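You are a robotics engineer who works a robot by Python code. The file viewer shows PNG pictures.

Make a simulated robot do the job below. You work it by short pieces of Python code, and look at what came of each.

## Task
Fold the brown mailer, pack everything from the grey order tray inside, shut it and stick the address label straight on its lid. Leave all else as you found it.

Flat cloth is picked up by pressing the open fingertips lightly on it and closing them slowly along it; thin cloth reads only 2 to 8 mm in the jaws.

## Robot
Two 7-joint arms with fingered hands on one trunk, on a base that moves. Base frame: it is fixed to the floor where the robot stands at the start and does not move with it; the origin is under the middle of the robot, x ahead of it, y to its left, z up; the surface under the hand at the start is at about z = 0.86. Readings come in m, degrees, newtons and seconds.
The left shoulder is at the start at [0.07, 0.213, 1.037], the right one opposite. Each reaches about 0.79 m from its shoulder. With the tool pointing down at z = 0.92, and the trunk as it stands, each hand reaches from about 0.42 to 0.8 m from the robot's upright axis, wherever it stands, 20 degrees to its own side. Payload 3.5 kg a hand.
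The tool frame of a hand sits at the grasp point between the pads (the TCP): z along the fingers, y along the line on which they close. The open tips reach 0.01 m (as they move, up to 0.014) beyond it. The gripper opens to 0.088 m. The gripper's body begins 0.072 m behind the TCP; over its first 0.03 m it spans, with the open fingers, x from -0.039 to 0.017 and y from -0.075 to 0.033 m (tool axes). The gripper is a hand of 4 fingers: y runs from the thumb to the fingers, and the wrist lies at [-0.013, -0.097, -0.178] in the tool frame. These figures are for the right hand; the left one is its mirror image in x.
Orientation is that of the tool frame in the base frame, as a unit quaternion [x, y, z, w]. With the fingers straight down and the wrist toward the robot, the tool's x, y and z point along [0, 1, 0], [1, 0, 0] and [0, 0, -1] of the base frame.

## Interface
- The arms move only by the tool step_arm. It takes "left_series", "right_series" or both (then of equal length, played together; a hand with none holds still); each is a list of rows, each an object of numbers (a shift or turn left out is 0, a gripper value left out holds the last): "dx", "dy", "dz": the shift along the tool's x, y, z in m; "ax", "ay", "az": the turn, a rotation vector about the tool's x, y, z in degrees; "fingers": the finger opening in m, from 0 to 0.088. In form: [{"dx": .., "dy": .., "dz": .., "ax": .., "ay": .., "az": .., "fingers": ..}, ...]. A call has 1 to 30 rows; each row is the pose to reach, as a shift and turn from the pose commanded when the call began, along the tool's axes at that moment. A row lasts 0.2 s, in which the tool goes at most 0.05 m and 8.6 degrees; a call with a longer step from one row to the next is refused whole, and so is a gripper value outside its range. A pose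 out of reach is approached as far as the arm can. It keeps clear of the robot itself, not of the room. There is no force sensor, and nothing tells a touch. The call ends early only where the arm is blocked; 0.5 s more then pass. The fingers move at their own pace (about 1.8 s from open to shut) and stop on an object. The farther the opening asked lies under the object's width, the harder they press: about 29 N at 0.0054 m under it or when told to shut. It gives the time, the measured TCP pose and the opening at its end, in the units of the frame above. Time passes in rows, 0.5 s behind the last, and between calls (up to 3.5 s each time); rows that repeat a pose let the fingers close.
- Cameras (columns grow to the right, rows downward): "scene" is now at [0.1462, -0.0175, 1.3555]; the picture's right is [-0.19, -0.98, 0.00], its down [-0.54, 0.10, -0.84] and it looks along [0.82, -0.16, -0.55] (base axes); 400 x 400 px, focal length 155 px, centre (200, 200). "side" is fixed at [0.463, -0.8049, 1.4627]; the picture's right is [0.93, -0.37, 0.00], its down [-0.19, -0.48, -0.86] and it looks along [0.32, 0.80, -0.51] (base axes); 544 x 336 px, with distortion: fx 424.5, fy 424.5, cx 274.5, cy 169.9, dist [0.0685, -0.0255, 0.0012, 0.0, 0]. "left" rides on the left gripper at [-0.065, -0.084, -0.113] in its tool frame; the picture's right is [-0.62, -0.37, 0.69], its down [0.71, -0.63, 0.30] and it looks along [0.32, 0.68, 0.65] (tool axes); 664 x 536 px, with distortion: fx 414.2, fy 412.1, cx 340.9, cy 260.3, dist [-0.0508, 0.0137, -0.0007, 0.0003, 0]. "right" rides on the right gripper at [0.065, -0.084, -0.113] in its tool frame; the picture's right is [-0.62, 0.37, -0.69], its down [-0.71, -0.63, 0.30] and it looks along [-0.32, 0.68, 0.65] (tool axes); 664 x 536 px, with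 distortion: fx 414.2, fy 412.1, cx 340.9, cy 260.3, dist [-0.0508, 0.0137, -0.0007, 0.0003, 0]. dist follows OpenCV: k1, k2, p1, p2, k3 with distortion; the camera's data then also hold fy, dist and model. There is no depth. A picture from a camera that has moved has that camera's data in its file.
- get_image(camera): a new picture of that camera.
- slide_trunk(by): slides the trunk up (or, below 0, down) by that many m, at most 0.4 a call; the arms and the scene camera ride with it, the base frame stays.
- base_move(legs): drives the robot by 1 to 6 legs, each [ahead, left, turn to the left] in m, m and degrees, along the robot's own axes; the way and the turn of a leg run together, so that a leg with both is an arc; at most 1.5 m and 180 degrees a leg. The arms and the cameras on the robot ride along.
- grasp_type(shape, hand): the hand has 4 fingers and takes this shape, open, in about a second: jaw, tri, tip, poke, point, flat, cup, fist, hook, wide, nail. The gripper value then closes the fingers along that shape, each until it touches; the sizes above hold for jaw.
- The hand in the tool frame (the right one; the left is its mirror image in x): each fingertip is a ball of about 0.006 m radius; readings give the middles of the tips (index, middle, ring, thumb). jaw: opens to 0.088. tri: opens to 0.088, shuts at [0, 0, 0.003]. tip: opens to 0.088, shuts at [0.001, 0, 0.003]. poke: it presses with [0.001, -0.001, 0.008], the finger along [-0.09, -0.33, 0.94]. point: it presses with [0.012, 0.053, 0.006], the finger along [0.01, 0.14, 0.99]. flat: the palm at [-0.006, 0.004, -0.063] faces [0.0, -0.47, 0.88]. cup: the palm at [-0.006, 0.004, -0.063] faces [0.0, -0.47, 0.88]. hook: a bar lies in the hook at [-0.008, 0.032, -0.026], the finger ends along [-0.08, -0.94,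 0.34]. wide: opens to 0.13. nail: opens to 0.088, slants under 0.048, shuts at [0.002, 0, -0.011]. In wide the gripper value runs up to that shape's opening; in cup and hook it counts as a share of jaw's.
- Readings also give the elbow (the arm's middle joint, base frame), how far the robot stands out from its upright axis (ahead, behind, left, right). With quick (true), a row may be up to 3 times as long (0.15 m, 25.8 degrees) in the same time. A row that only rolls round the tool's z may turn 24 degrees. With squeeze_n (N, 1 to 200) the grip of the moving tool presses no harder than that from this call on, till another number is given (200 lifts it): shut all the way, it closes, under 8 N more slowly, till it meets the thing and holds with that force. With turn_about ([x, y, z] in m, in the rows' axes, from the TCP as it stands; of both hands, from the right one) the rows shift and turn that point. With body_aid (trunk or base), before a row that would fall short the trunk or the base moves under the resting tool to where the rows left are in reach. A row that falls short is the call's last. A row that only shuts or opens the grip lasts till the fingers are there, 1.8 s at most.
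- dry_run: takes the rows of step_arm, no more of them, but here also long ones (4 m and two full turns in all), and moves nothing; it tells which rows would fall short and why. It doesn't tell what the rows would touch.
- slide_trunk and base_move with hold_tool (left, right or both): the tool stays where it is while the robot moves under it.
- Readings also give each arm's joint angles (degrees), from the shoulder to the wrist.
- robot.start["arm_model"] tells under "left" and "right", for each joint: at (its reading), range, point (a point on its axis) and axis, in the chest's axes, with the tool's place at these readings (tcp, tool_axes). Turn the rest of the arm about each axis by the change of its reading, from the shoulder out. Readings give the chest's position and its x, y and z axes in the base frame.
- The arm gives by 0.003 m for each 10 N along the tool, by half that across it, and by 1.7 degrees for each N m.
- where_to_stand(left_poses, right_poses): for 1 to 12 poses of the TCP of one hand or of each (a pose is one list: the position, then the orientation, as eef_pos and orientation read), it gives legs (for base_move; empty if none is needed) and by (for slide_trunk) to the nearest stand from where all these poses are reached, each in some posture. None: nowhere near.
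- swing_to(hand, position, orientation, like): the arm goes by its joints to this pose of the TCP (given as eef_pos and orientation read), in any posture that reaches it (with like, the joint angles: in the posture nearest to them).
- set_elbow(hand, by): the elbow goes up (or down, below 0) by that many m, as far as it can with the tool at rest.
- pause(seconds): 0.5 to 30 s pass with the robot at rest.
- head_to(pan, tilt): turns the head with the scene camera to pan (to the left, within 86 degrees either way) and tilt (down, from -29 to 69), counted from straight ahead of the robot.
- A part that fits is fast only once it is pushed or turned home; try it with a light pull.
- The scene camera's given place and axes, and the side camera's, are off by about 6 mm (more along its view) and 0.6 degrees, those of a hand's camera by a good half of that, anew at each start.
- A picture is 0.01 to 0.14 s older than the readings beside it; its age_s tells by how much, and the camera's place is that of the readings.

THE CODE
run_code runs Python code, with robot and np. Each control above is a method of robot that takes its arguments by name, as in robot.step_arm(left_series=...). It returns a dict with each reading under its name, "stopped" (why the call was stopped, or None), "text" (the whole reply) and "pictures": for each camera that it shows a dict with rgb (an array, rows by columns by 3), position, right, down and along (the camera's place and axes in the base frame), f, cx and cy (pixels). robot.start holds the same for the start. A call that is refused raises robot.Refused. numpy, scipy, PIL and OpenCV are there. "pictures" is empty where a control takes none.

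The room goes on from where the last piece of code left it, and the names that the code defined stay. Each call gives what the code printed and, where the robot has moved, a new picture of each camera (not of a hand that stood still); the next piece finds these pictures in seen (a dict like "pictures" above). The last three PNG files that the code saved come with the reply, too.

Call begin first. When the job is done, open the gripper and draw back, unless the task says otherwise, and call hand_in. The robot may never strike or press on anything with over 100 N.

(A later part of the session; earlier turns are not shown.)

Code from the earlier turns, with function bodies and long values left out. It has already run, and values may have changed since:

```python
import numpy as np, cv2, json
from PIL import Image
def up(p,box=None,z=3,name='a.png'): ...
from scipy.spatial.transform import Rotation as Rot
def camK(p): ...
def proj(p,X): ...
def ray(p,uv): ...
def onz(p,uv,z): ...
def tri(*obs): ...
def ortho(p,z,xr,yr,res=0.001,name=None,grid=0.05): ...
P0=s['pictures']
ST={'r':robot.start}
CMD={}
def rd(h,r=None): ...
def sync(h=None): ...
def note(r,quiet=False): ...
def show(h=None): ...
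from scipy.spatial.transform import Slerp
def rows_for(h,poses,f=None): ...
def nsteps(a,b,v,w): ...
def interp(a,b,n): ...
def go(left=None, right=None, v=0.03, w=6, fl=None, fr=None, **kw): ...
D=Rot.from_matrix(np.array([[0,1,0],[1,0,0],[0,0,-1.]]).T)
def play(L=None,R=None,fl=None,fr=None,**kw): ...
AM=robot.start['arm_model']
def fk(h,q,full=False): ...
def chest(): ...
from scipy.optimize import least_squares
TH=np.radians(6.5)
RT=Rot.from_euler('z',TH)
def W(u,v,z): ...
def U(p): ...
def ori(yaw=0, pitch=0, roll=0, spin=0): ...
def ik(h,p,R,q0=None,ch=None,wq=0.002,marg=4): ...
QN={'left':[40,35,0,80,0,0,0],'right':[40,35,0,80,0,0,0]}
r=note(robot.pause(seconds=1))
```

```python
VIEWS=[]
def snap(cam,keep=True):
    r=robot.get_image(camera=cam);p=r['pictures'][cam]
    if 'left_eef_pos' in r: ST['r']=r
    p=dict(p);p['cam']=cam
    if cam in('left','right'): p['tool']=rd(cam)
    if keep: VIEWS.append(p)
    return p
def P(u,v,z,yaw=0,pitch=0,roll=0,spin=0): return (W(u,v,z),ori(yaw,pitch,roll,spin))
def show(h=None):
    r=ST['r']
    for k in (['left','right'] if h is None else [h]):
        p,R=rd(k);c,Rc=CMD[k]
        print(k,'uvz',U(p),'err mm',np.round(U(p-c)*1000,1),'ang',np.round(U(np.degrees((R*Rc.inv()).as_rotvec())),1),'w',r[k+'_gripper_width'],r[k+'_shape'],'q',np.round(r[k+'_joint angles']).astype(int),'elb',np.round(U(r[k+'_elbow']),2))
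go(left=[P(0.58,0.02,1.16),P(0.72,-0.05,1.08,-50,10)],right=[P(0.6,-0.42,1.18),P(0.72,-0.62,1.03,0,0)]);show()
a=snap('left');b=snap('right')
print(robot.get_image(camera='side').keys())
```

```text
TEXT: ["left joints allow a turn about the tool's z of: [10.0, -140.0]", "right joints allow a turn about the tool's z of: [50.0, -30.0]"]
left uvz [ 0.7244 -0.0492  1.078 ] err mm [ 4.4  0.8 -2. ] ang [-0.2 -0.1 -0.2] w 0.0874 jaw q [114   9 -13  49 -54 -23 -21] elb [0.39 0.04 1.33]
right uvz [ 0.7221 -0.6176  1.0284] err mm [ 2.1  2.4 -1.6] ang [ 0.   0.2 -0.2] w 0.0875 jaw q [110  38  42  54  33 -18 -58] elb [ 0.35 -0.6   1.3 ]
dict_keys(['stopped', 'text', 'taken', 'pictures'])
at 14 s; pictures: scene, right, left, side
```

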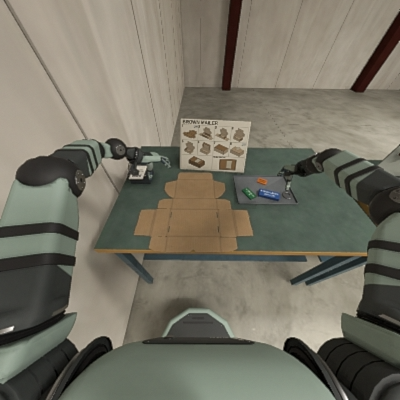

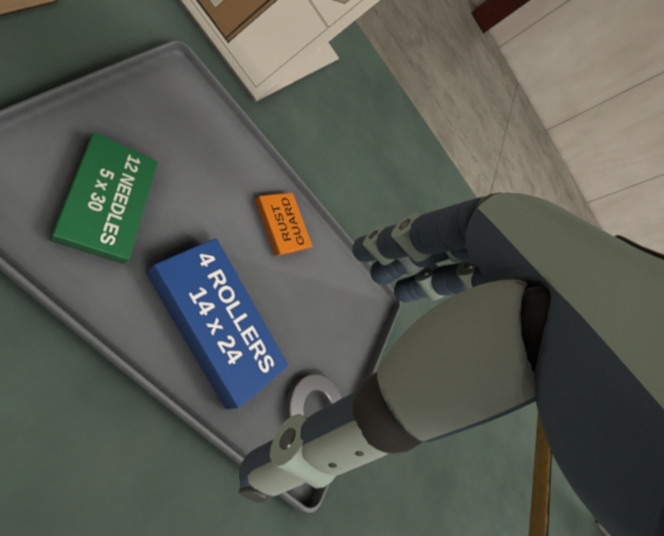

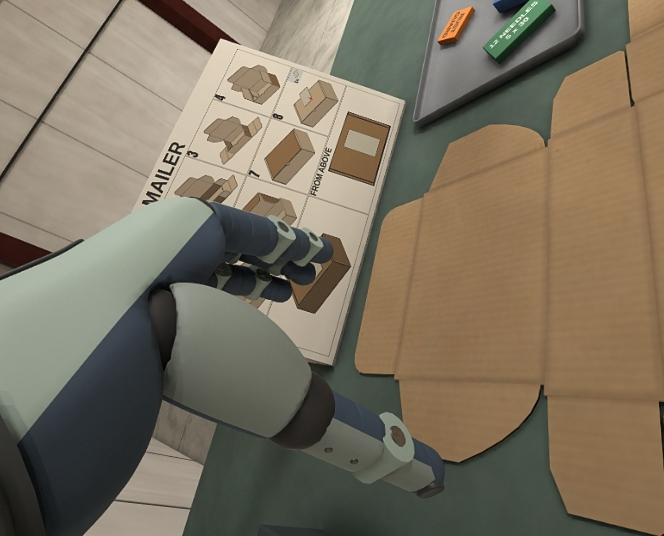

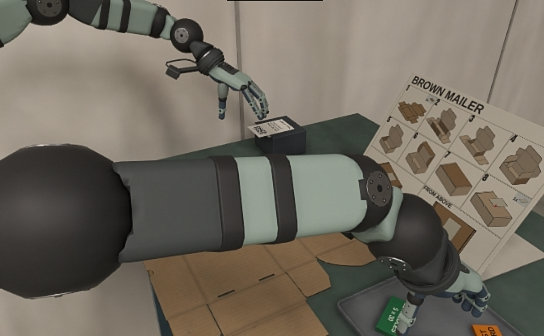

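```python
CAMT={}
for h in('left','right'):
    p=P0[h];tp,tR=rd(h,robot.start);K,d,Rc,c=camK(p)
    CAMT[h]=(tR.inv().apply(c-tp),Rc@tR.as_matrix())
    print(h,CAMT[h])
def virt(h,pose):
    p,R=pose;c,Rc=CAMT[h];Rw=Rc@R.as_matrix().T
    q=dict(P0[h]);q['position']=p+R.apply(c);q['right'],q['down'],q['along']=Rw;return q
def look(h,target,dist,R,px=None):
    px=px or ((470,200) if h=='left' else (200,200))
    q=virt(h,(np.zeros(3),R));c,v=ray(q,px)
    return (np.array(target)-v*dist-c,R)
bc=tri((P0['side'],(448,160)),(P0['right'],(452,62)))
print(bc,U(bc[0]))
for yaw,pit in((0,10),(10,20),(20,25)):
    ps=look('left',W(1.07,-0.29,1.0),0.36,ori(yaw,pit),(480,170));print(U(ps[0]),ik('left',*ps))
```

```text
left (array([-0.0661, -0.0822, -0.1117]), array([[-0.619 , -0.3667,  0.6946],
       [ 0.7148, -0.6295,  0.3046],
       [ 0.3256,  0.685 ,  0.6517]]))
right (array([ 0.065 , -0.0836, -0.1114]), array([[-0.6198,  0.3693, -0.6924],
       [-0.7143, -0.6308,  0.303 ],
       [-0.3248,  0.6824,  0.6548]]))
(array([ 1.1204, -0.1845,  1.0063]), [0.0086, 0.0086]) [ 1.0923 -0.3102  1.0063]
[ 0.8928 -0.21    1.1331] (array([  86.4711,    0.    ,  123.2572,   29.342 ,   29.7293,   35.7089, -103.6663]), np.float64(0.06237130675002712), np.float64(14.928525063730937), array([ 0.4136, -0.0373,  1.2338]))
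[ 0.8615 -0.2456  1.1003] (array([ 82.7896,   0.    , 110.492 ,  40.3411,  23.1536,  45.2347, -88.3692]), np.float64(0.0484866563835782), np.float64(11.378412988580976), array([ 0.412 , -0.0402,  1.2092]))
[ 0.8494 -0.2852  1.0827] (array([ 79.7821,   0.    , 104.3703,  48.697 ,  16.2005,  55.0983, -81.6679]), np.float64(0.06432543196572632), np.float64(15.347466860159562), array([ 0.4097, -0.0412,  1.1909]))
at 14 s; pictures: none, as the robot has not moved
```

```python
ps=look('right',W(1.08,-0.31,1.0),0.42,ori(25,15),(230,200));print(U(ps[0]),ik('right',*ps))
pl=look('left',W(0.89,0.14,0.93),0.3,ori(10,0),(450,170));print(U(pl[0]),ik('left',*pl))
```

```text
[ 0.8851 -0.449   1.1528] (array([ 99.1912,   9.275 ,  31.241 ,  11.2703,   0.1067, -37.1231, -42.6671]), np.float64(0.037547930604728254), np.float64(8.536704562777787), array([ 0.4113, -0.4716,  1.2584]))
[0.7567 0.1824 1.0363] (array([107.0451,  17.4036, -16.5538,  36.9022, -18.0313, -30.5035,   7.0486]), np.float64(2.4587637534224337e-05), np.float64(0.007260812302230038), array([0.3933, 0.083 , 1.2914]))
at 14 s; pictures: none, as the robot has not moved
```

```python
ps=P(0.79,-0.42,1.11,25,15);print(ik('right',*ps))
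go(left=P(0.73,0.12,1.05,0,0),right=ps);show()
a=snap('left');b=snap('right')
def rect(p,c4,size,name=None):
    # c4: pixel corners tl,tr,br,bl
    H=cv2.getPerspectiveTransform(np.float32(c4),np.float32([[0,0],[size[0],0],size,[0,size[1]]]))
    im=cv2.warpPerspective(p['rgb'],H,size,flags=cv2.INTER_CUBIC)
    if name: Image.fromarray(im).save(name)
    return im
```

```text
(array([109.8862,  23.7387,  50.5763,  50.4121,  20.1071, -20.5496, -62.9109]), np.float64(8.24842880489845e-06), np.float64(0.0019278442323995189), array([ 0.3862, -0.5372,  1.3136]))
TEXT: ["left joints allow a turn about the tool's z of: [30.0, -80.0]", "right joints allow a turn about the tool's z of: [60.0, -20.0]"]
left uvz [0.7304 0.121  1.0489] err mm [ 0.4  1.  -1.1] ang [ 0.1  0.1 -0.2] w 0.0874 jaw q [119  10 -22  60 -24 -20   2] elb [0.38 0.05 1.35]
right uvz [ 0.79   -0.4185  1.1086] err mm [ 0.   1.5 -1.4] ang [-0.1  0.2  0. ] w 0.0875 jaw q [111  24  48  52  18 -20 -61] elb [ 0.38 -0.54  1.32]
at 17 s; pictures: scene, right, left, side
```

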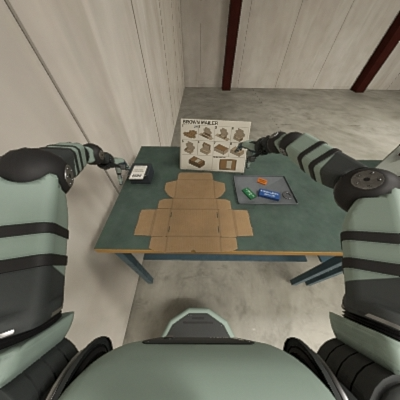

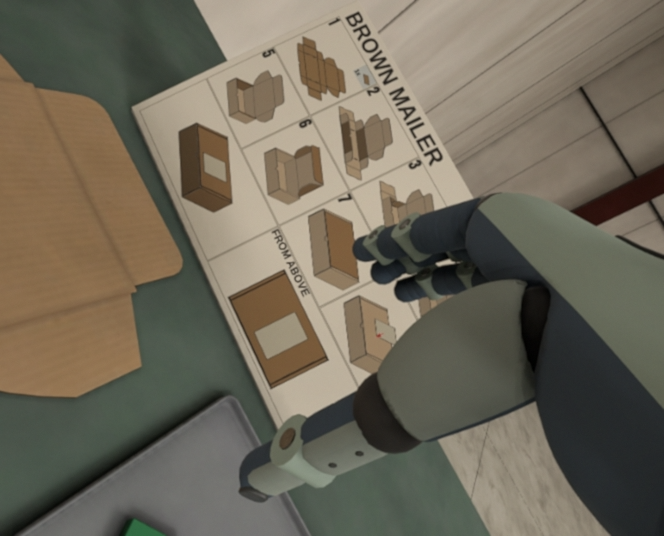

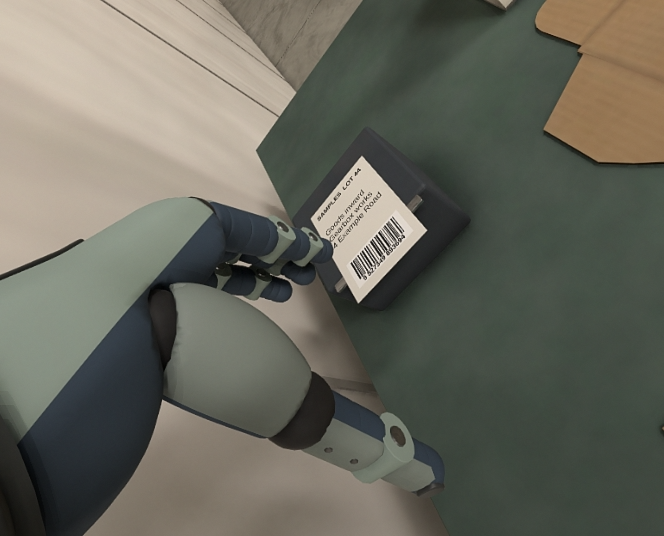

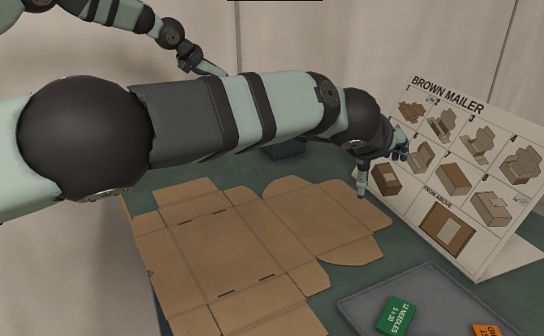

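```python
im=cv2.rotate(b['rgb'][0:430,120:520],cv2.ROTATE_90_COUNTERCLOCKWISE)
M=cv2.getRotationMatrix2D((im.shape[1]/2,im.shape[0]/2),-25,3.6);M[:,2]+=[450,380]
Image.fromarray(cv2.warpAffine(im,M,(1400,1200),flags=cv2.INTER_CUBIC)).save('a.png')
im=cv2.rotate(VIEWS[0]['rgb'][30:300,130:420],cv2.ROTATE_90_CLOCKWISE)
up(im,None,4.5,'b.png')
up(a,(270,110,490,330),5,'c.png')
```

```text
at 17 s; pictures: a.png, b.png, c.png
```

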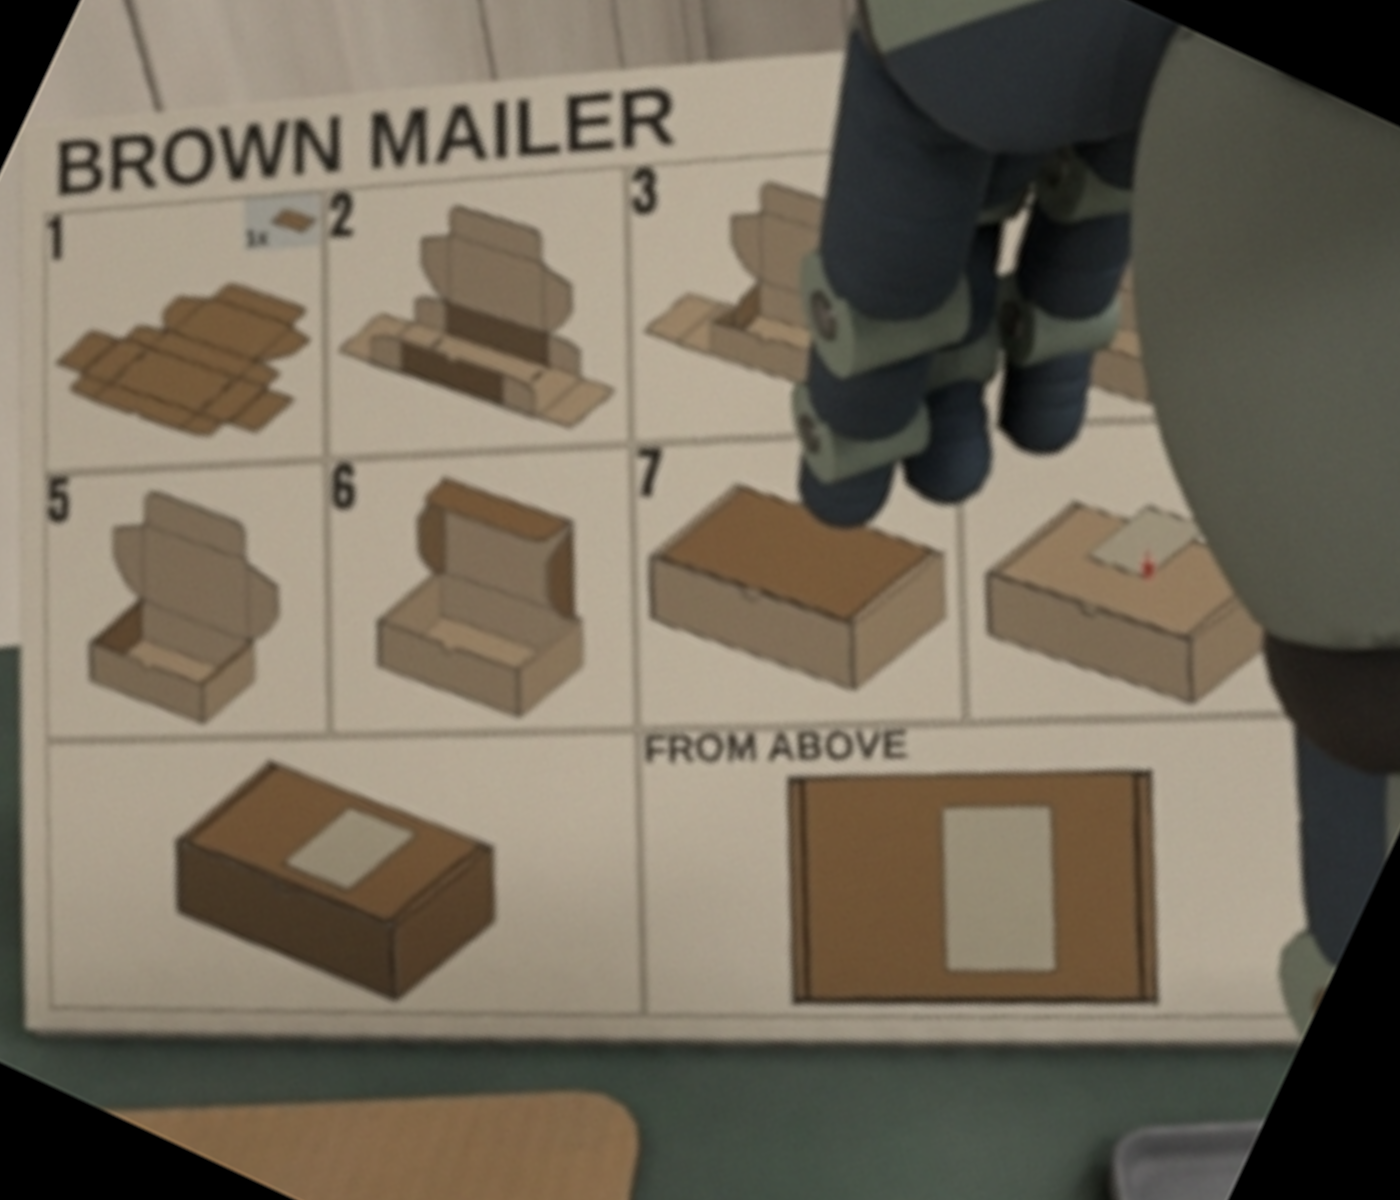

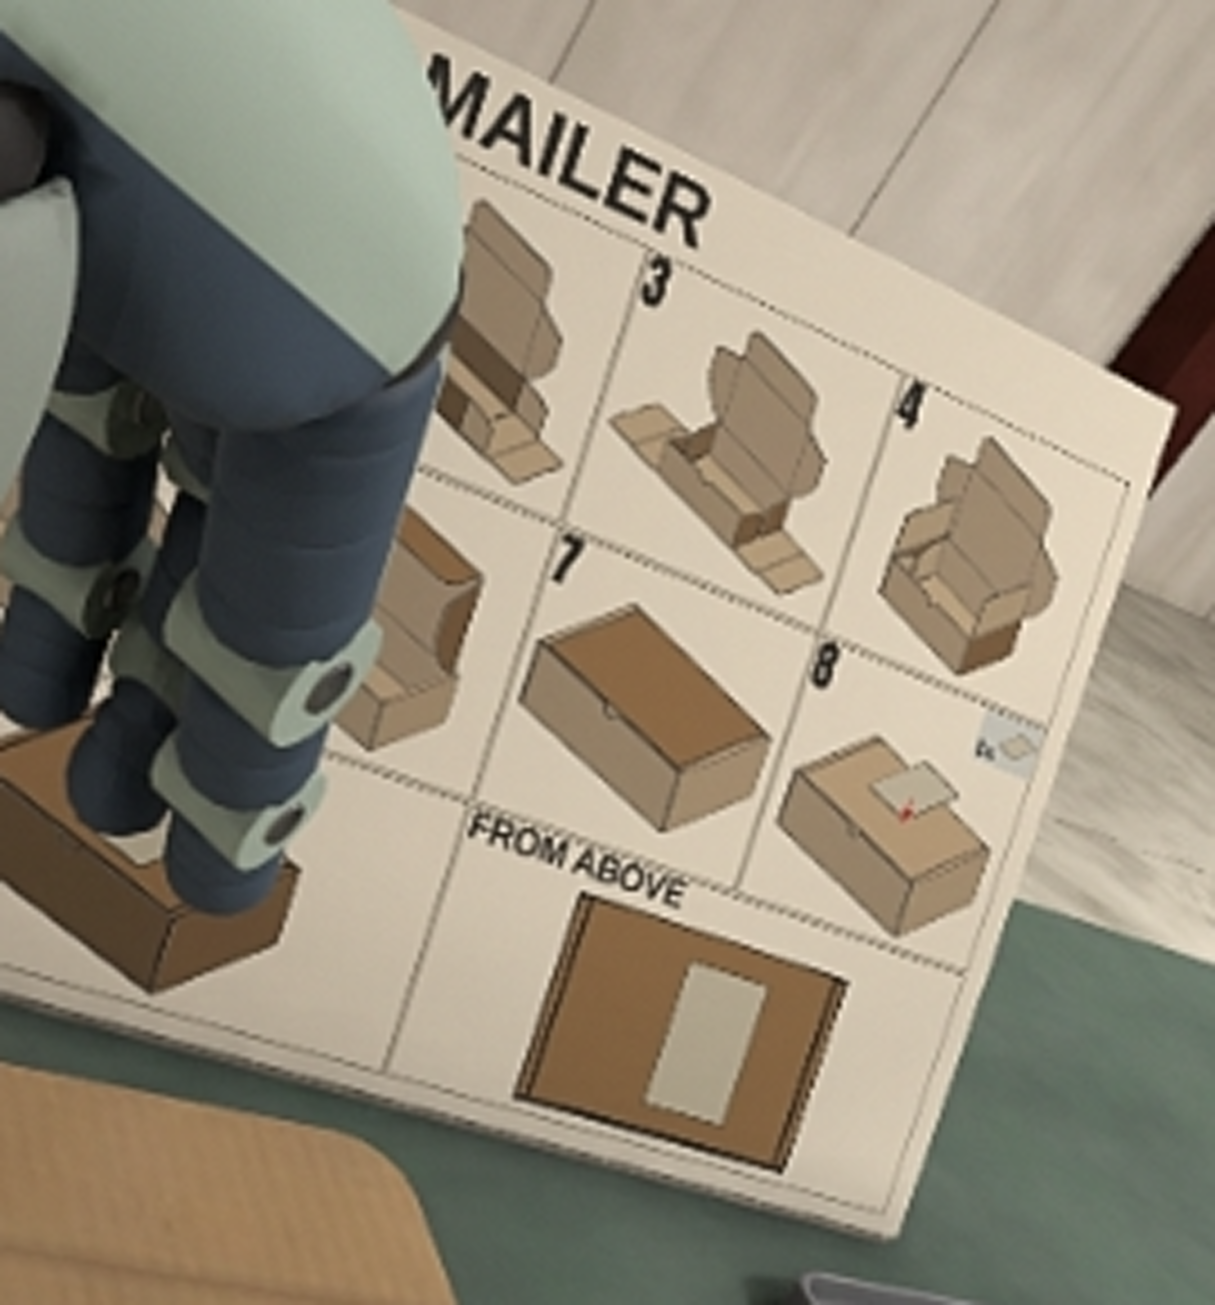

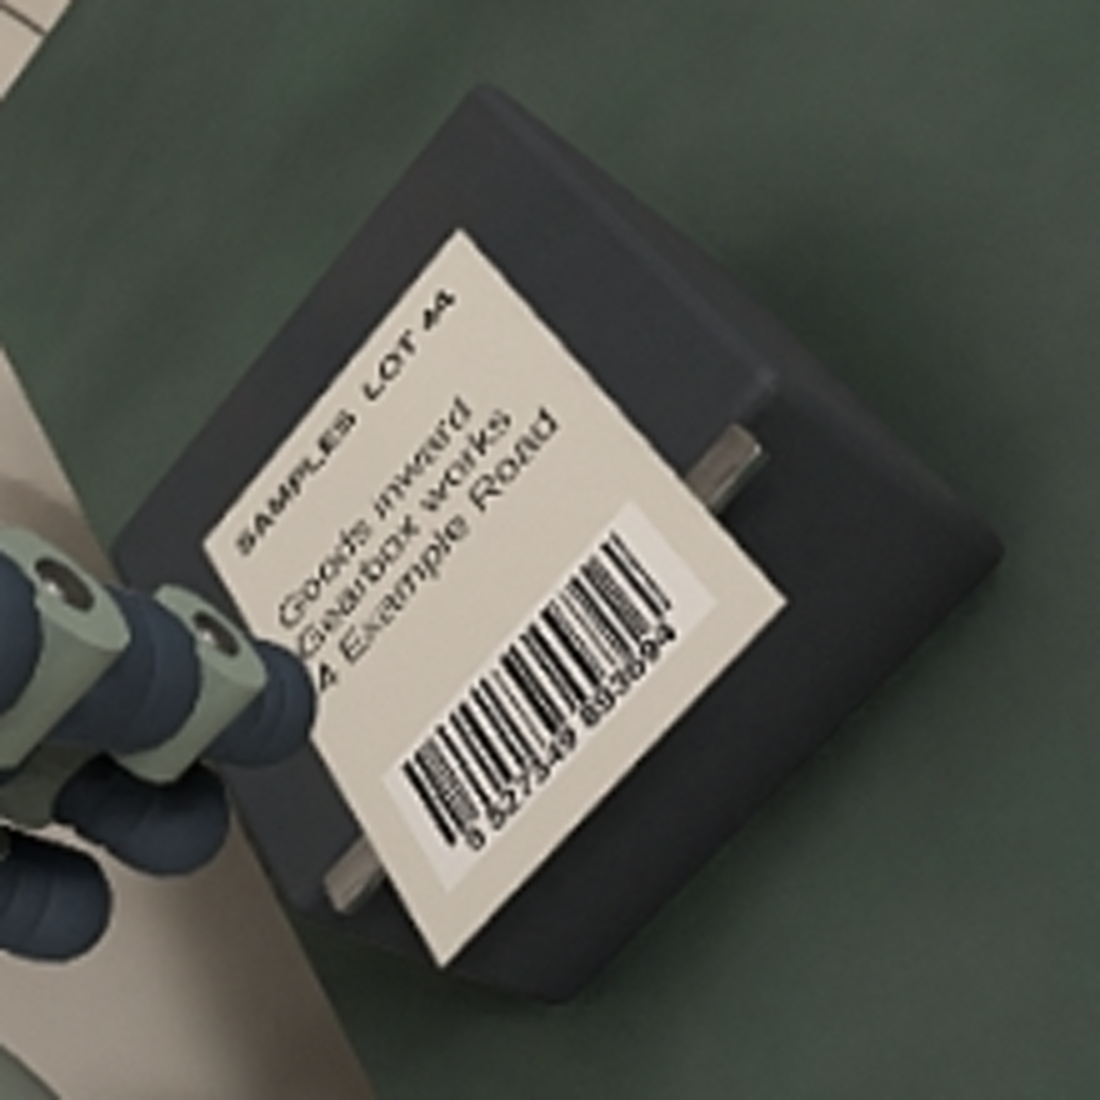

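```python
go(left=P(0.58,-0.02,1.05,-20,0),right=P(0.58,-0.36,1.05,20,0));a1=snap('left');b1=snap('right')
go(left=P(0.50,0.03,0.97,-30,0),right=P(0.50,-0.42,0.97,30,0));a2=snap('left');b2=snap('right')
go(left=P(0.60,-0.05,1.0,-65,0),right=P(0.60,-0.34,1.0,65,0));a3=snap('left');b3=snap('right');show()
Image.fromarray(np.vstack([np.hstack([a1['rgb'],b1['rgb']]),np.hstack([a2['rgb'],b2['rgb']])])).save('a.png')
```

```text
TEXT: ["left joints allow a turn about the tool's z of: [90.0, -20.0]", "right joints allow a turn about the tool's z of: [110.0, -210.0]"]
TEXT: ["left joints allow a turn about the tool's z of: [170.0, -40.0]", "right joints allow a turn about the tool's z of: [250.0, -170.0]"]
TEXT: ["left joints allow a turn about the tool's z of: [50.0, -70.0]", "right joints allow a turn about the tool's z of: [150.0, -90.0]"]
left uvz [ 0.6017 -0.0504  0.9988] err mm [ 1.7 -0.4 -1.2] ang [ 0.  -0.1  0.1] w 0.0874 jaw q [122   3 -19  84 -53 -17 -49] elb [0.38 0.01 1.37]
right uvz [ 0.6019 -0.3409  0.9994] err mm [ 1.9 -0.9 -0.6] ang [-0.3  0.3  0.3] w 0.0875 jaw q [113  32  47  88  21 -23 -86] elb [ 0.36 -0.58  1.32]
at 24 s; pictures: scene, right, left, side, a.png
```

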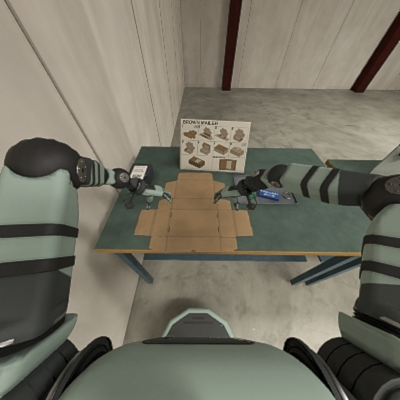

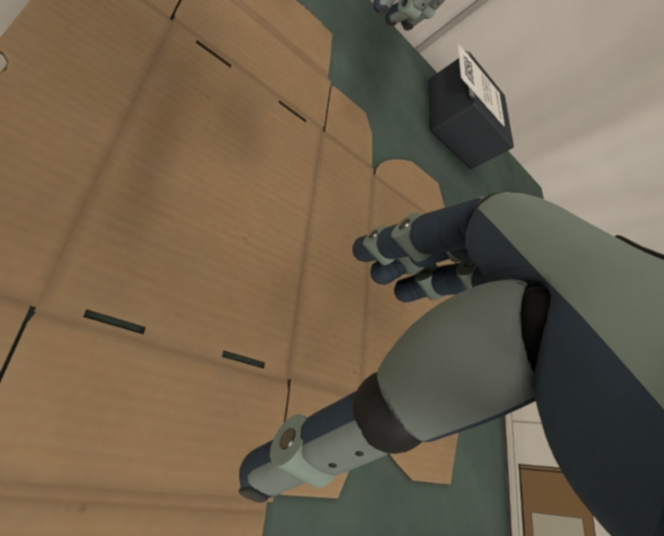

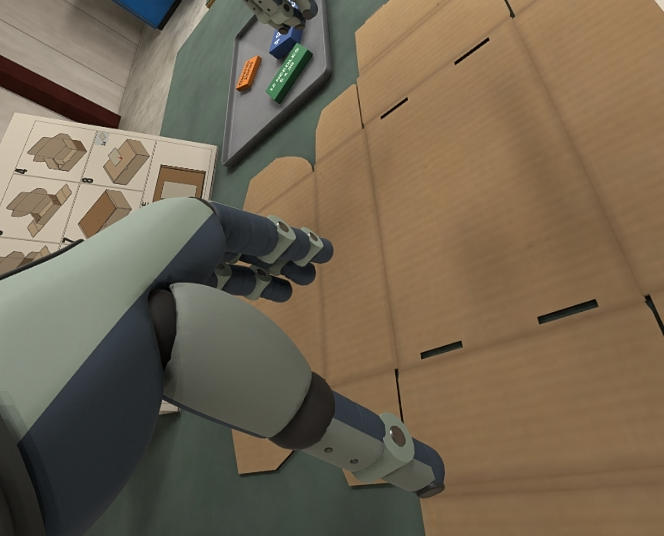

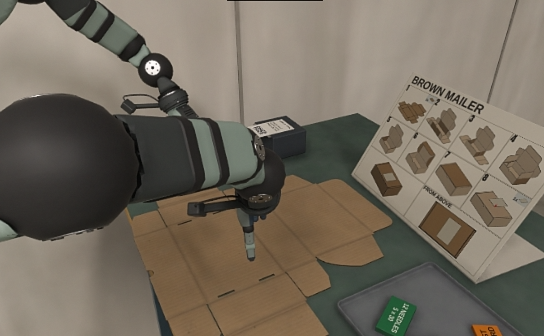

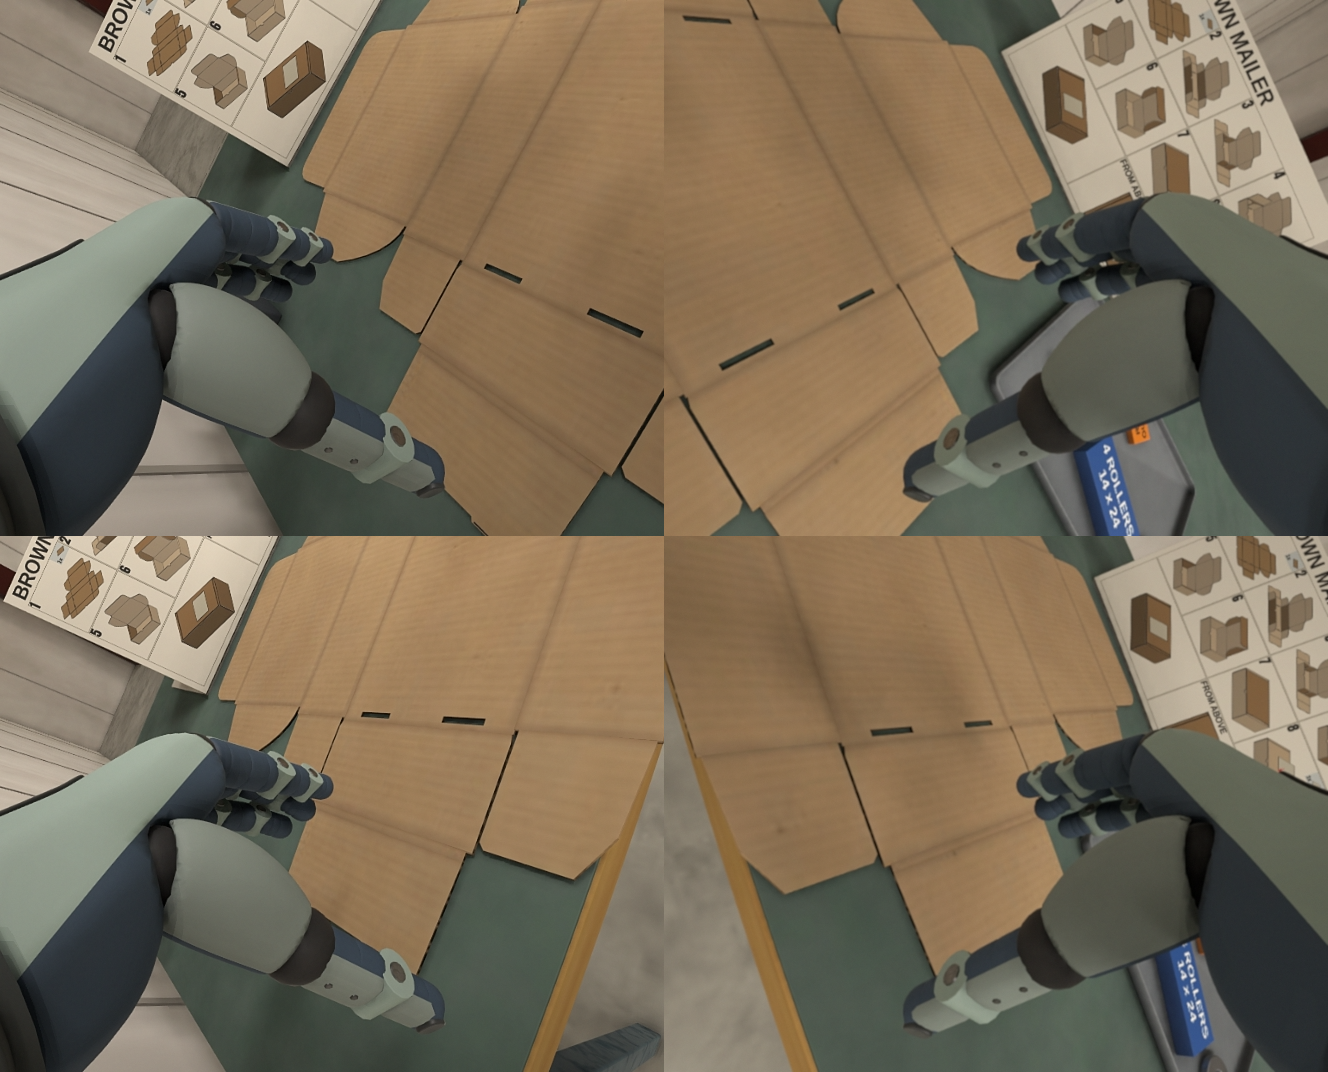

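```python
def orthoU(p,z,ur,vr,res=0.001,name=None,grid=0.05):
    xs=np.arange(ur[1],ur[0],-res);ys=np.arange(vr[1],vr[0],-res)
    X=np.stack([np.repeat(xs[:,None],len(ys),1),np.repeat(ys[None],len(xs),0),np.full((len(xs),len(ys)),z)],-1)
    X=X@RT.as_matrix().T
    uv=(proj(p,X)-PXO).astype(np.float32)
    im=cv2.remap(p['rgb'],uv[...,0],uv[...,1],cv2.INTER_CUBIC)
    if grid:
        o=im.copy()
        for x in np.arange(np.ceil(ur[0]/grid)*grid,ur[1],grid):
            r=int(round((ur[1]-x)/res));cv2.line(o,(0,r),(im.shape[1],r),(0,255,255),1)
            for q in(im,o):cv2.putText(q,'%.2f'%x,(2,r-2),0,0.4,(255,255,0),1)
        for y in np.arange(np.ceil(vr[0]/grid)*grid,vr[1],grid):
            c=int(round((vr[1]-y)/res));cv2.line(o,(c,0),(c,im.shape[0]),(0,255,255),1)
            for q in(im,o):cv2.putText(q,'%.2f'%y,(c+2,12),0,0.4,(255,255,0),1)
        im=cv2.addWeighted(im,0.8,o,0.2,0)
    if name: Image.fromarray(im).save(name)
    return im
PXO=0.5
SL=[np.array([0.5590,-0.0850,0.868]),np.array([0.641,-0.085,0.868]),np.array([0.557,-0.322,0.868]),np.array([0.639,-0.322,0.868])]
allv=[dict(P0[k],cam=k) for k in P0]+VIEWS+[dict(seen['scene'],cam='scene')]
obs=[];tiles=[]
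for i,p in enumerate(allv):
    row=[]
    for j,X in enumerate(SL):
        res=0.0005
        im=orthoU(p,0.868,(X[0]-0.032,X[0]+0.032),(X[1]-0.018,X[1]+0.018),res,grid=0)
        g=im[...,0].astype(float);bg=np.median(g)
        brown=(im[...,0].astype(int)-im[...,2]>25)
        m=(g<bg*0.62).astype(np.uint8)
        n,lab,st,cen=cv2.connectedComponentsWithStats(m)
        best=None
        for k in range(1,n):
            x,y,w,h,A=st[k]
            if 52<h<80 and w<22 and x>0 and y>0 and x+w<im.shape[1] and y+h<im.shape[0] and A>250: best=k
        if best and brown.mean()>0.75:
            mm=cv2.dilate((lab==best).astype(np.uint8),np.ones((5,5)))>0
            wt=np.clip((bg*0.85-g)/(bg*0.35),0,1)*mm;yy,xx=np.mgrid[:g.shape[0],:g.shape[1]]
            cy,cx=(wt*yy).sum()/wt.sum(),(wt*xx).sum()/wt.sum()
            Xu=np.array([X[0]+0.032-cy*res,X[1]+0.018-cx*res,0.868])
            obs.append((i,j,proj(p,W(*Xu))));row.append((j,np.round(Xu[:2],4).tolist()))
    print(i,p['cam'],row)
```

```text
0 scene []
1 right [(1, [0.6409, -0.0844]), (2, [0.5578, -0.3216]), (3, [0.6411, -0.3218])]
2 left []
3 side [(2, [0.553, -0.3236]), (3, [0.6363, -0.323])]
4 left []
5 right []
6 left []
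7 right []
8 left [(0, [0.5588, -0.0771]), (1, [0.6407, -0.0769])]
9 right [(1, [0.6433, -0.0857]), (2, [0.5601, -0.3226]), (3, [0.6434, -0.3227])]
10 left [(0, [0.5568, -0.075]), (1, [0.6385, -0.075])]
11 right [(2, [0.5604, -0.3229]), (3, [0.6437, -0.3228])]
12 left [(0, [0.5604, -0.0772]), (1, [0.6421, -0.0771]), (2, [0.5608, -0.3091]), (3, [0.6423, -0.3093])]
13 right [(0, [0.5623, -0.0824]), (1, [0.6463, -0.082]), (2, [0.562, -0.3199]), (3, [0.6454, -0.32])]
14 scene []
at 24 s; pictures: none, as the robot has not moved
```

```python
def mir(u,v,z,yaw=0,pitch=0,roll=0,spin=0,vc=-0.2):
    return dict(left=P(u,vc+v,z,-yaw,pitch,-roll,-spin),right=P(u,vc-v,z,yaw,pitch,roll,spin))
cands=[(0.62,0.16,1.0,80,-15,0),(0.62,0.14,1.02,60,20,20),(0.6,0.13,0.96,50,10,-20),(0.6,0.12,1.08,30,-20,0),(0.58,0.13,0.94,60,0,0),(0.55,0.13,1.0,0,0,25)]
for c in cands:
    m=mir(*c);o=[]
    for h in m:
        q,e,a,el=ik(h,*m[h]);uv=proj(virt(h,m[h]),np.array([W(*x) for x in SL]))
        o.append((np.round(e,3),np.round(uv).astype(int).tolist(),np.round(U(virt(h,m[h])['position']),2)))
    print(c,o[0],o[1][0])
```

```text
(0.62, 0.16, 1.0, 80, -15, 0) (np.float64(0.0), [[515, 220], [412, 294], [351, 12], [289, 83]], array([ 0.55, -0.  ,  1.13])) 0.0
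(0.62, 0.14, 1.02, 60, 20, 20) (np.float64(0.0), [[622, 477], [467, 463], [593, 204], [500, 226]], array([0.53, 0.02, 1.11])) 0.0
(0.6, 0.13, 0.96, 50, 10, -20) (np.float64(0.0), [[624, 306], [476, 330], [547, -115], [453, 1]], array([ 0.46, -0.05,  1.03])) 0.0
(0.6, 0.12, 1.08, 30, -20, 0) (np.float64(0.0), [[544, 326], [442, 295], [634, 15], [518, 20]], array([ 0.53, -0.12,  1.21])) 0.0
(0.58, 0.13, 0.94, 60, 0, 0) (np.float64(0.0), [[495, 328], [362, 356], [440, 7], [355, 72]], array([ 0.48, -0.03,  1.05])) 0.0
(0.55, 0.13, 1.0, 0, 0, 25) (np.float64(0.0), [[446, 409], [387, 315], [773, 213], [657, 153]], array([ 0.47, -0.08,  1.13])) 0.0
at 24 s; pictures: none, as the robot has not moved
```

```python
QUIET=True
def play(L=None,R=None,fl=None,fr=None,**kw):
    n=len(L or R)
    if fl is not None and np.isscalar(fl): fl=[fl]*n
    if fr is not None and np.isscalar(fr): fr=[fr]*n
    for i in range(0,n,30):
        a={}
        if L: a['left_series']=rows_for('left',L[i:i+30],fl[i:i+30] if fl is not None else None)
        if R: a['right_series']=rows_for('right',R[i:i+30],fr[i:i+30] if fr is not None else None)
        r=note(robot.step_arm(**a,**kw))
        if L: CMD['left']=(np.array(L[i:i+30][-1][0]),L[i:i+30][-1][1])
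        if R: CMD['right']=(np.array(R[i:i+30][-1][0]),R[i:i+30][-1][1])
        extra=[l for l in r['text'].split('\n') if not any(l.startswith(k) for k in('clock','left_','right_','trunk travel','robot x','stands out','chest','head pan','left joints allow','right joints allow'))]
        if extra: print('TEXT:',extra)
        if r.get('stopped') or any('out of reach' in l for l in extra):
            if L: sync('left')
            if R: sync('right')
            raise RuntimeError('move cut short')
    return True
cands=[(0.62,0.16,1.0,80,-15,0),(0.62,0.15,1.02,60,20,20),(0.6,0.14,0.96,50,10,-20),(0.58,0.13,0.94,60,0,0),(0.6,0.16,1.08,30,-20,0),(0.55,0.17,1.0,0,0,25)]
for c in cands:
    go(**mir(*c));note(robot.pause(seconds=0.5));snap('left');snap('right')
show()
```

```text
left uvz [ 0.5526 -0.0296  0.9996] err mm [ 2.6  0.4 -0.4] ang [ 0.  -0.1  0.1] w 0.0874 jaw q [135  14 -12 117 -30  14  -9] elb [0.33 0.06 1.42]
right uvz [ 0.5498 -0.3693  0.9995] err mm [-0.2  0.7 -0.5] ang [-0.1 -0.1 -0. ] w 0.0878 jaw q [107  55  61 119  34  21 -27] elb [ 0.3  -0.67  1.28]
at 41 s; pictures: scene, right, left, side
```

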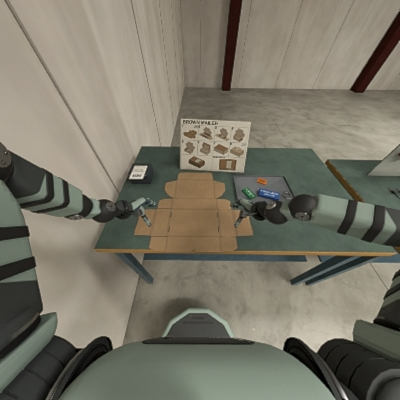

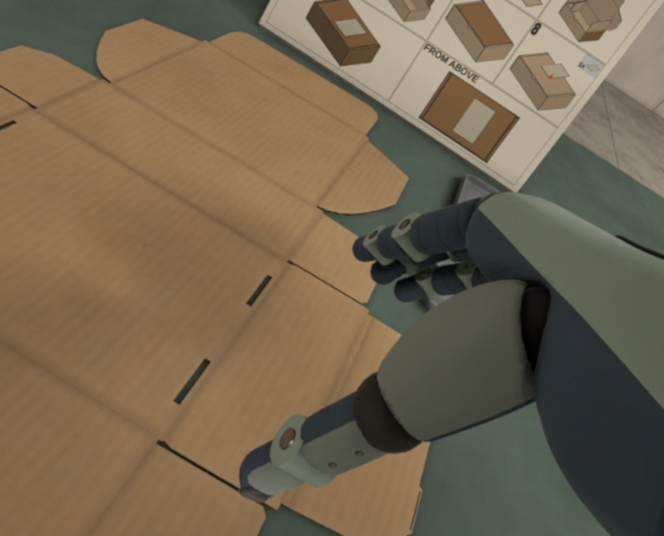

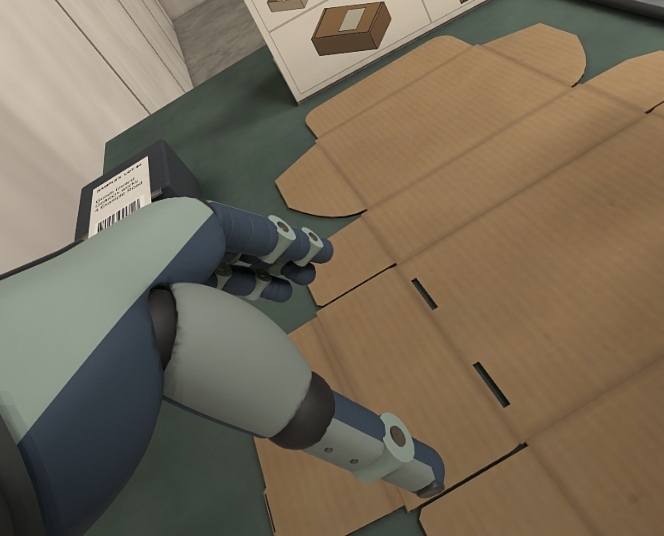

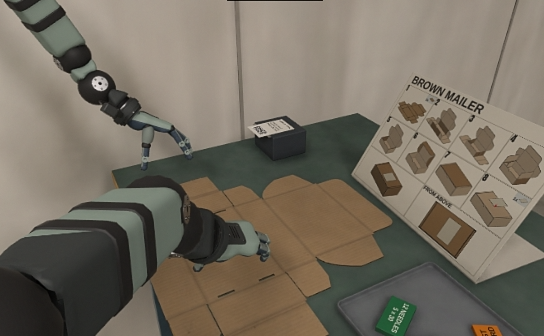

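```python
def findslots(allv,SL,z):
    obs=[]
    for i,p in enumerate(allv):
        row=[]
        for j,X in enumerate(SL):
            res=0.0005
            im=orthoU(p,z,(X[0]-0.032,X[0]+0.032),(X[1]-0.02,X[1]+0.02),res,grid=0)
            g=im[...,0].astype(float);bg=np.median(g)
            brown=(im[...,0].astype(int)-im[...,2]>25)
            m=(g<bg*0.68).astype(np.uint8)
            n,lab,st,cen=cv2.connectedComponentsWithStats(m)
            best=None
            for k in range(1,n):
                x,y,w,h,A=st[k]
                if 54<h<80 and w<20 and x>0 and y>0 and x+w<im.shape[1] and y+h<im.shape[0] and A>200: best=k
            if best and brown.mean()>0.7:
                mm=cv2.dilate((lab==best).astype(np.uint8),np.ones((5,5)))>0
                wt=np.clip((bg*0.85-g)/(bg*0.3),0,1)*mm;yy,xx=np.mgrid[:g.shape[0],:g.shape[1]]
                cy,cx=(wt*yy).sum()/wt.sum(),(wt*xx).sum()/wt.sum()
                Xu=np.array([X[0]+0.032-cy*res,X[1]+0.02-cx*res,z])
                obs.append((i,j,proj(p,W(*Xu))));row.append((j,np.round(Xu[:2],4).tolist()))
        print(i,p['cam'],row)
    return obs
allv=[dict(P0[k],cam=k) for k in P0]+VIEWS
SL=[np.array([0.560,-0.080,0.868]),np.array([0.642,-0.080,0.868]),np.array([0.56,-0.318,0.868]),np.array([0.642,-0.318,0.868])]
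obs=findslots(allv,SL,0.866)
def corr(p,x):
    K,d,R,c=camK(p);q=dict(p)
    q['position']=c+R.T@x[:3];R2=Rot.from_rotvec(x[3:]).as_matrix()@R
    q['right'],q['down'],q['along']=R2;return q
cams=['left','right']
def res(x):
    r=[]
    for i,j,uv in obs:
        p=allv[i]
        if p['cam'] not in cams: continue
        k=cams.index(p['cam']);q=corr(p,x[6*k:6*k+6])
        X=W(x[12+2*j],x[13+2*j],x[20]);dist=np.linalg.norm(X-q['position'])
        r+=list((proj(q,X)-uv)*dist/414/0.0008)
    for k in range(2): r+=list(x[6*k:6*k+3]/0.003)+list(x[6*k+3:6*k+6]/0.006)
    return np.array(r)
x0=np.r_[np.zeros(12),np.array(SL)[:,:2].ravel(),0.866]
o=least_squares(res,x0,x_scale=0.001,loss='soft_l1');x=o.x
print(x[:6],x[6:12],x[12:20].reshape(4,2),x[20],np.sqrt(np.mean(o.fun**2)))
print(np.sqrt(np.diag(np.linalg.inv(o.jac.T@o.jac))))
```

```text
0 scene []
1 right [(1, [0.642, -0.0841]), (2, [0.5585, -0.3226]), (3, [0.6422, -0.3228])]
2 left []
3 side [(0, [0.5523, -0.0835]), (1, [0.6347, -0.0828]), (2, [0.5536, -0.3219]), (3, [0.6372, -0.3213])]
4 left []
5 right []
6 left []
7 right []
8 left [(0, [0.5594, -0.0773]), (1, [0.6418, -0.0771])]
9 right [(1, [0.6445, -0.0841]), (2, [0.5607, -0.3225]), (3, [0.6445, -0.3226])]
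10 left [(0, [0.5584, -0.0759]), (1, [0.6408, -0.0758])]
11 right [(2, [0.5619, -0.3221]), (3, [0.6461, -0.322])]
12 left [(0, [0.5609, -0.0778]), (1, [0.6432, -0.0778]), (2, [0.5613, -0.3117]), (3, [0.6435, -0.3119])]
13 right [(0, [0.5628, -0.0799]), (1, [0.6474, -0.0795]), (2, [0.5624, -0.3194]), (3, [0.6465, -0.3194])]
14 left [(0, [0.5629, -0.0782]), (1, [0.6452, -0.0782]), (2, [0.5631, -0.3129]), (3, [0.6456, -0.3132])]
15 right [(0, [0.5617, -0.0783]), (1, [0.6456, -0.0774]), (2, [0.5622, -0.3177]), (3, [0.646, -0.3173])]
16 left [(0, [0.5611, -0.0761]), (2, [0.5621, -0.309]), (3, [0.6439, -0.3091])]
17 right [(0, [0.5635, -0.0867]), (1, [0.6463, -0.0865]), (2, [0.5625, -0.323])]
18 left [(1, [0.6429, -0.0779])]
19 right [(2, [0.5592, -0.3211]), (3, [0.643, -0.3211])]
20 left [(0, [0.5599, -0.0784]), (1, [0.642, -0.0783]), (3, [0.6421, -0.3112])]
21 right [(1, [0.6467, -0.0822]), (2, [0.5619, -0.3213]), (3, [0.6457, -0.3212])]
22 left [(0, [0.5603, -0.0773]), (1, [0.6428, -0.0773])]
23 right [(2, [0.563, -0.3205]), (3, [0.6469, -0.3205])]
24 left [(0, [0.5568, -0.0773]), (1, [0.6388, -0.0771])]
25 right [(2, [0.5591, -0.3245]), (3, [0.6422, -0.3247])]
[ 0.0016 -0.0014 -0.0004 -0.0037 -0.0027 -0.0002] [-0.004  -0.001   0.0029  0.0013  0.0061 -0.0016] [[ 0.5593 -0.0806]
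 [ 0.6428 -0.0808]
 [ 0.5592 -0.3189]
 [ 0.6426 -0.3191]] 0.8614478353584257 0.6702885398728167
[0.0011 0.0012 0.0008 0.0032 0.0029 0.0021 0.001  0.001  0.0008 0.0028 0.0028 0.002  0.0005 0.0005 0.0004 0.0004 0.0005 0.0004 0.0005 0.0004 0.0006]
at 41 s; pictures: none, as the robot has not moved
```

```python
CX={'left':x[:6].copy(),'right':x[6:12].copy(),'side':np.zeros(6),'scene':np.zeros(6)}
def C(cam,p=None):
    p=dict(p if p is not None else seen[cam]);p['cam']=cam
    return corr(p,CX[cam])
def snap(cam,keep=False):
    r=robot.get_image(camera=cam);p=C(cam,r['pictures'][cam])
    return p
ur=(0.42,1.02);vr=(-0.52,0.12)
ims=[orthoU(C(allv[i]['cam'],allv[i]),0.8625,ur,vr,0.0005,grid=0.02) for i in (24,25,4,1)]
Image.fromarray(ims[0]).save('a.png');Image.fromarray(ims[1]).save('b.png');Image.fromarray(ims[3]).save('c.png')
```

```text
at 41 s; pictures: a.png, b.png, c.png
```

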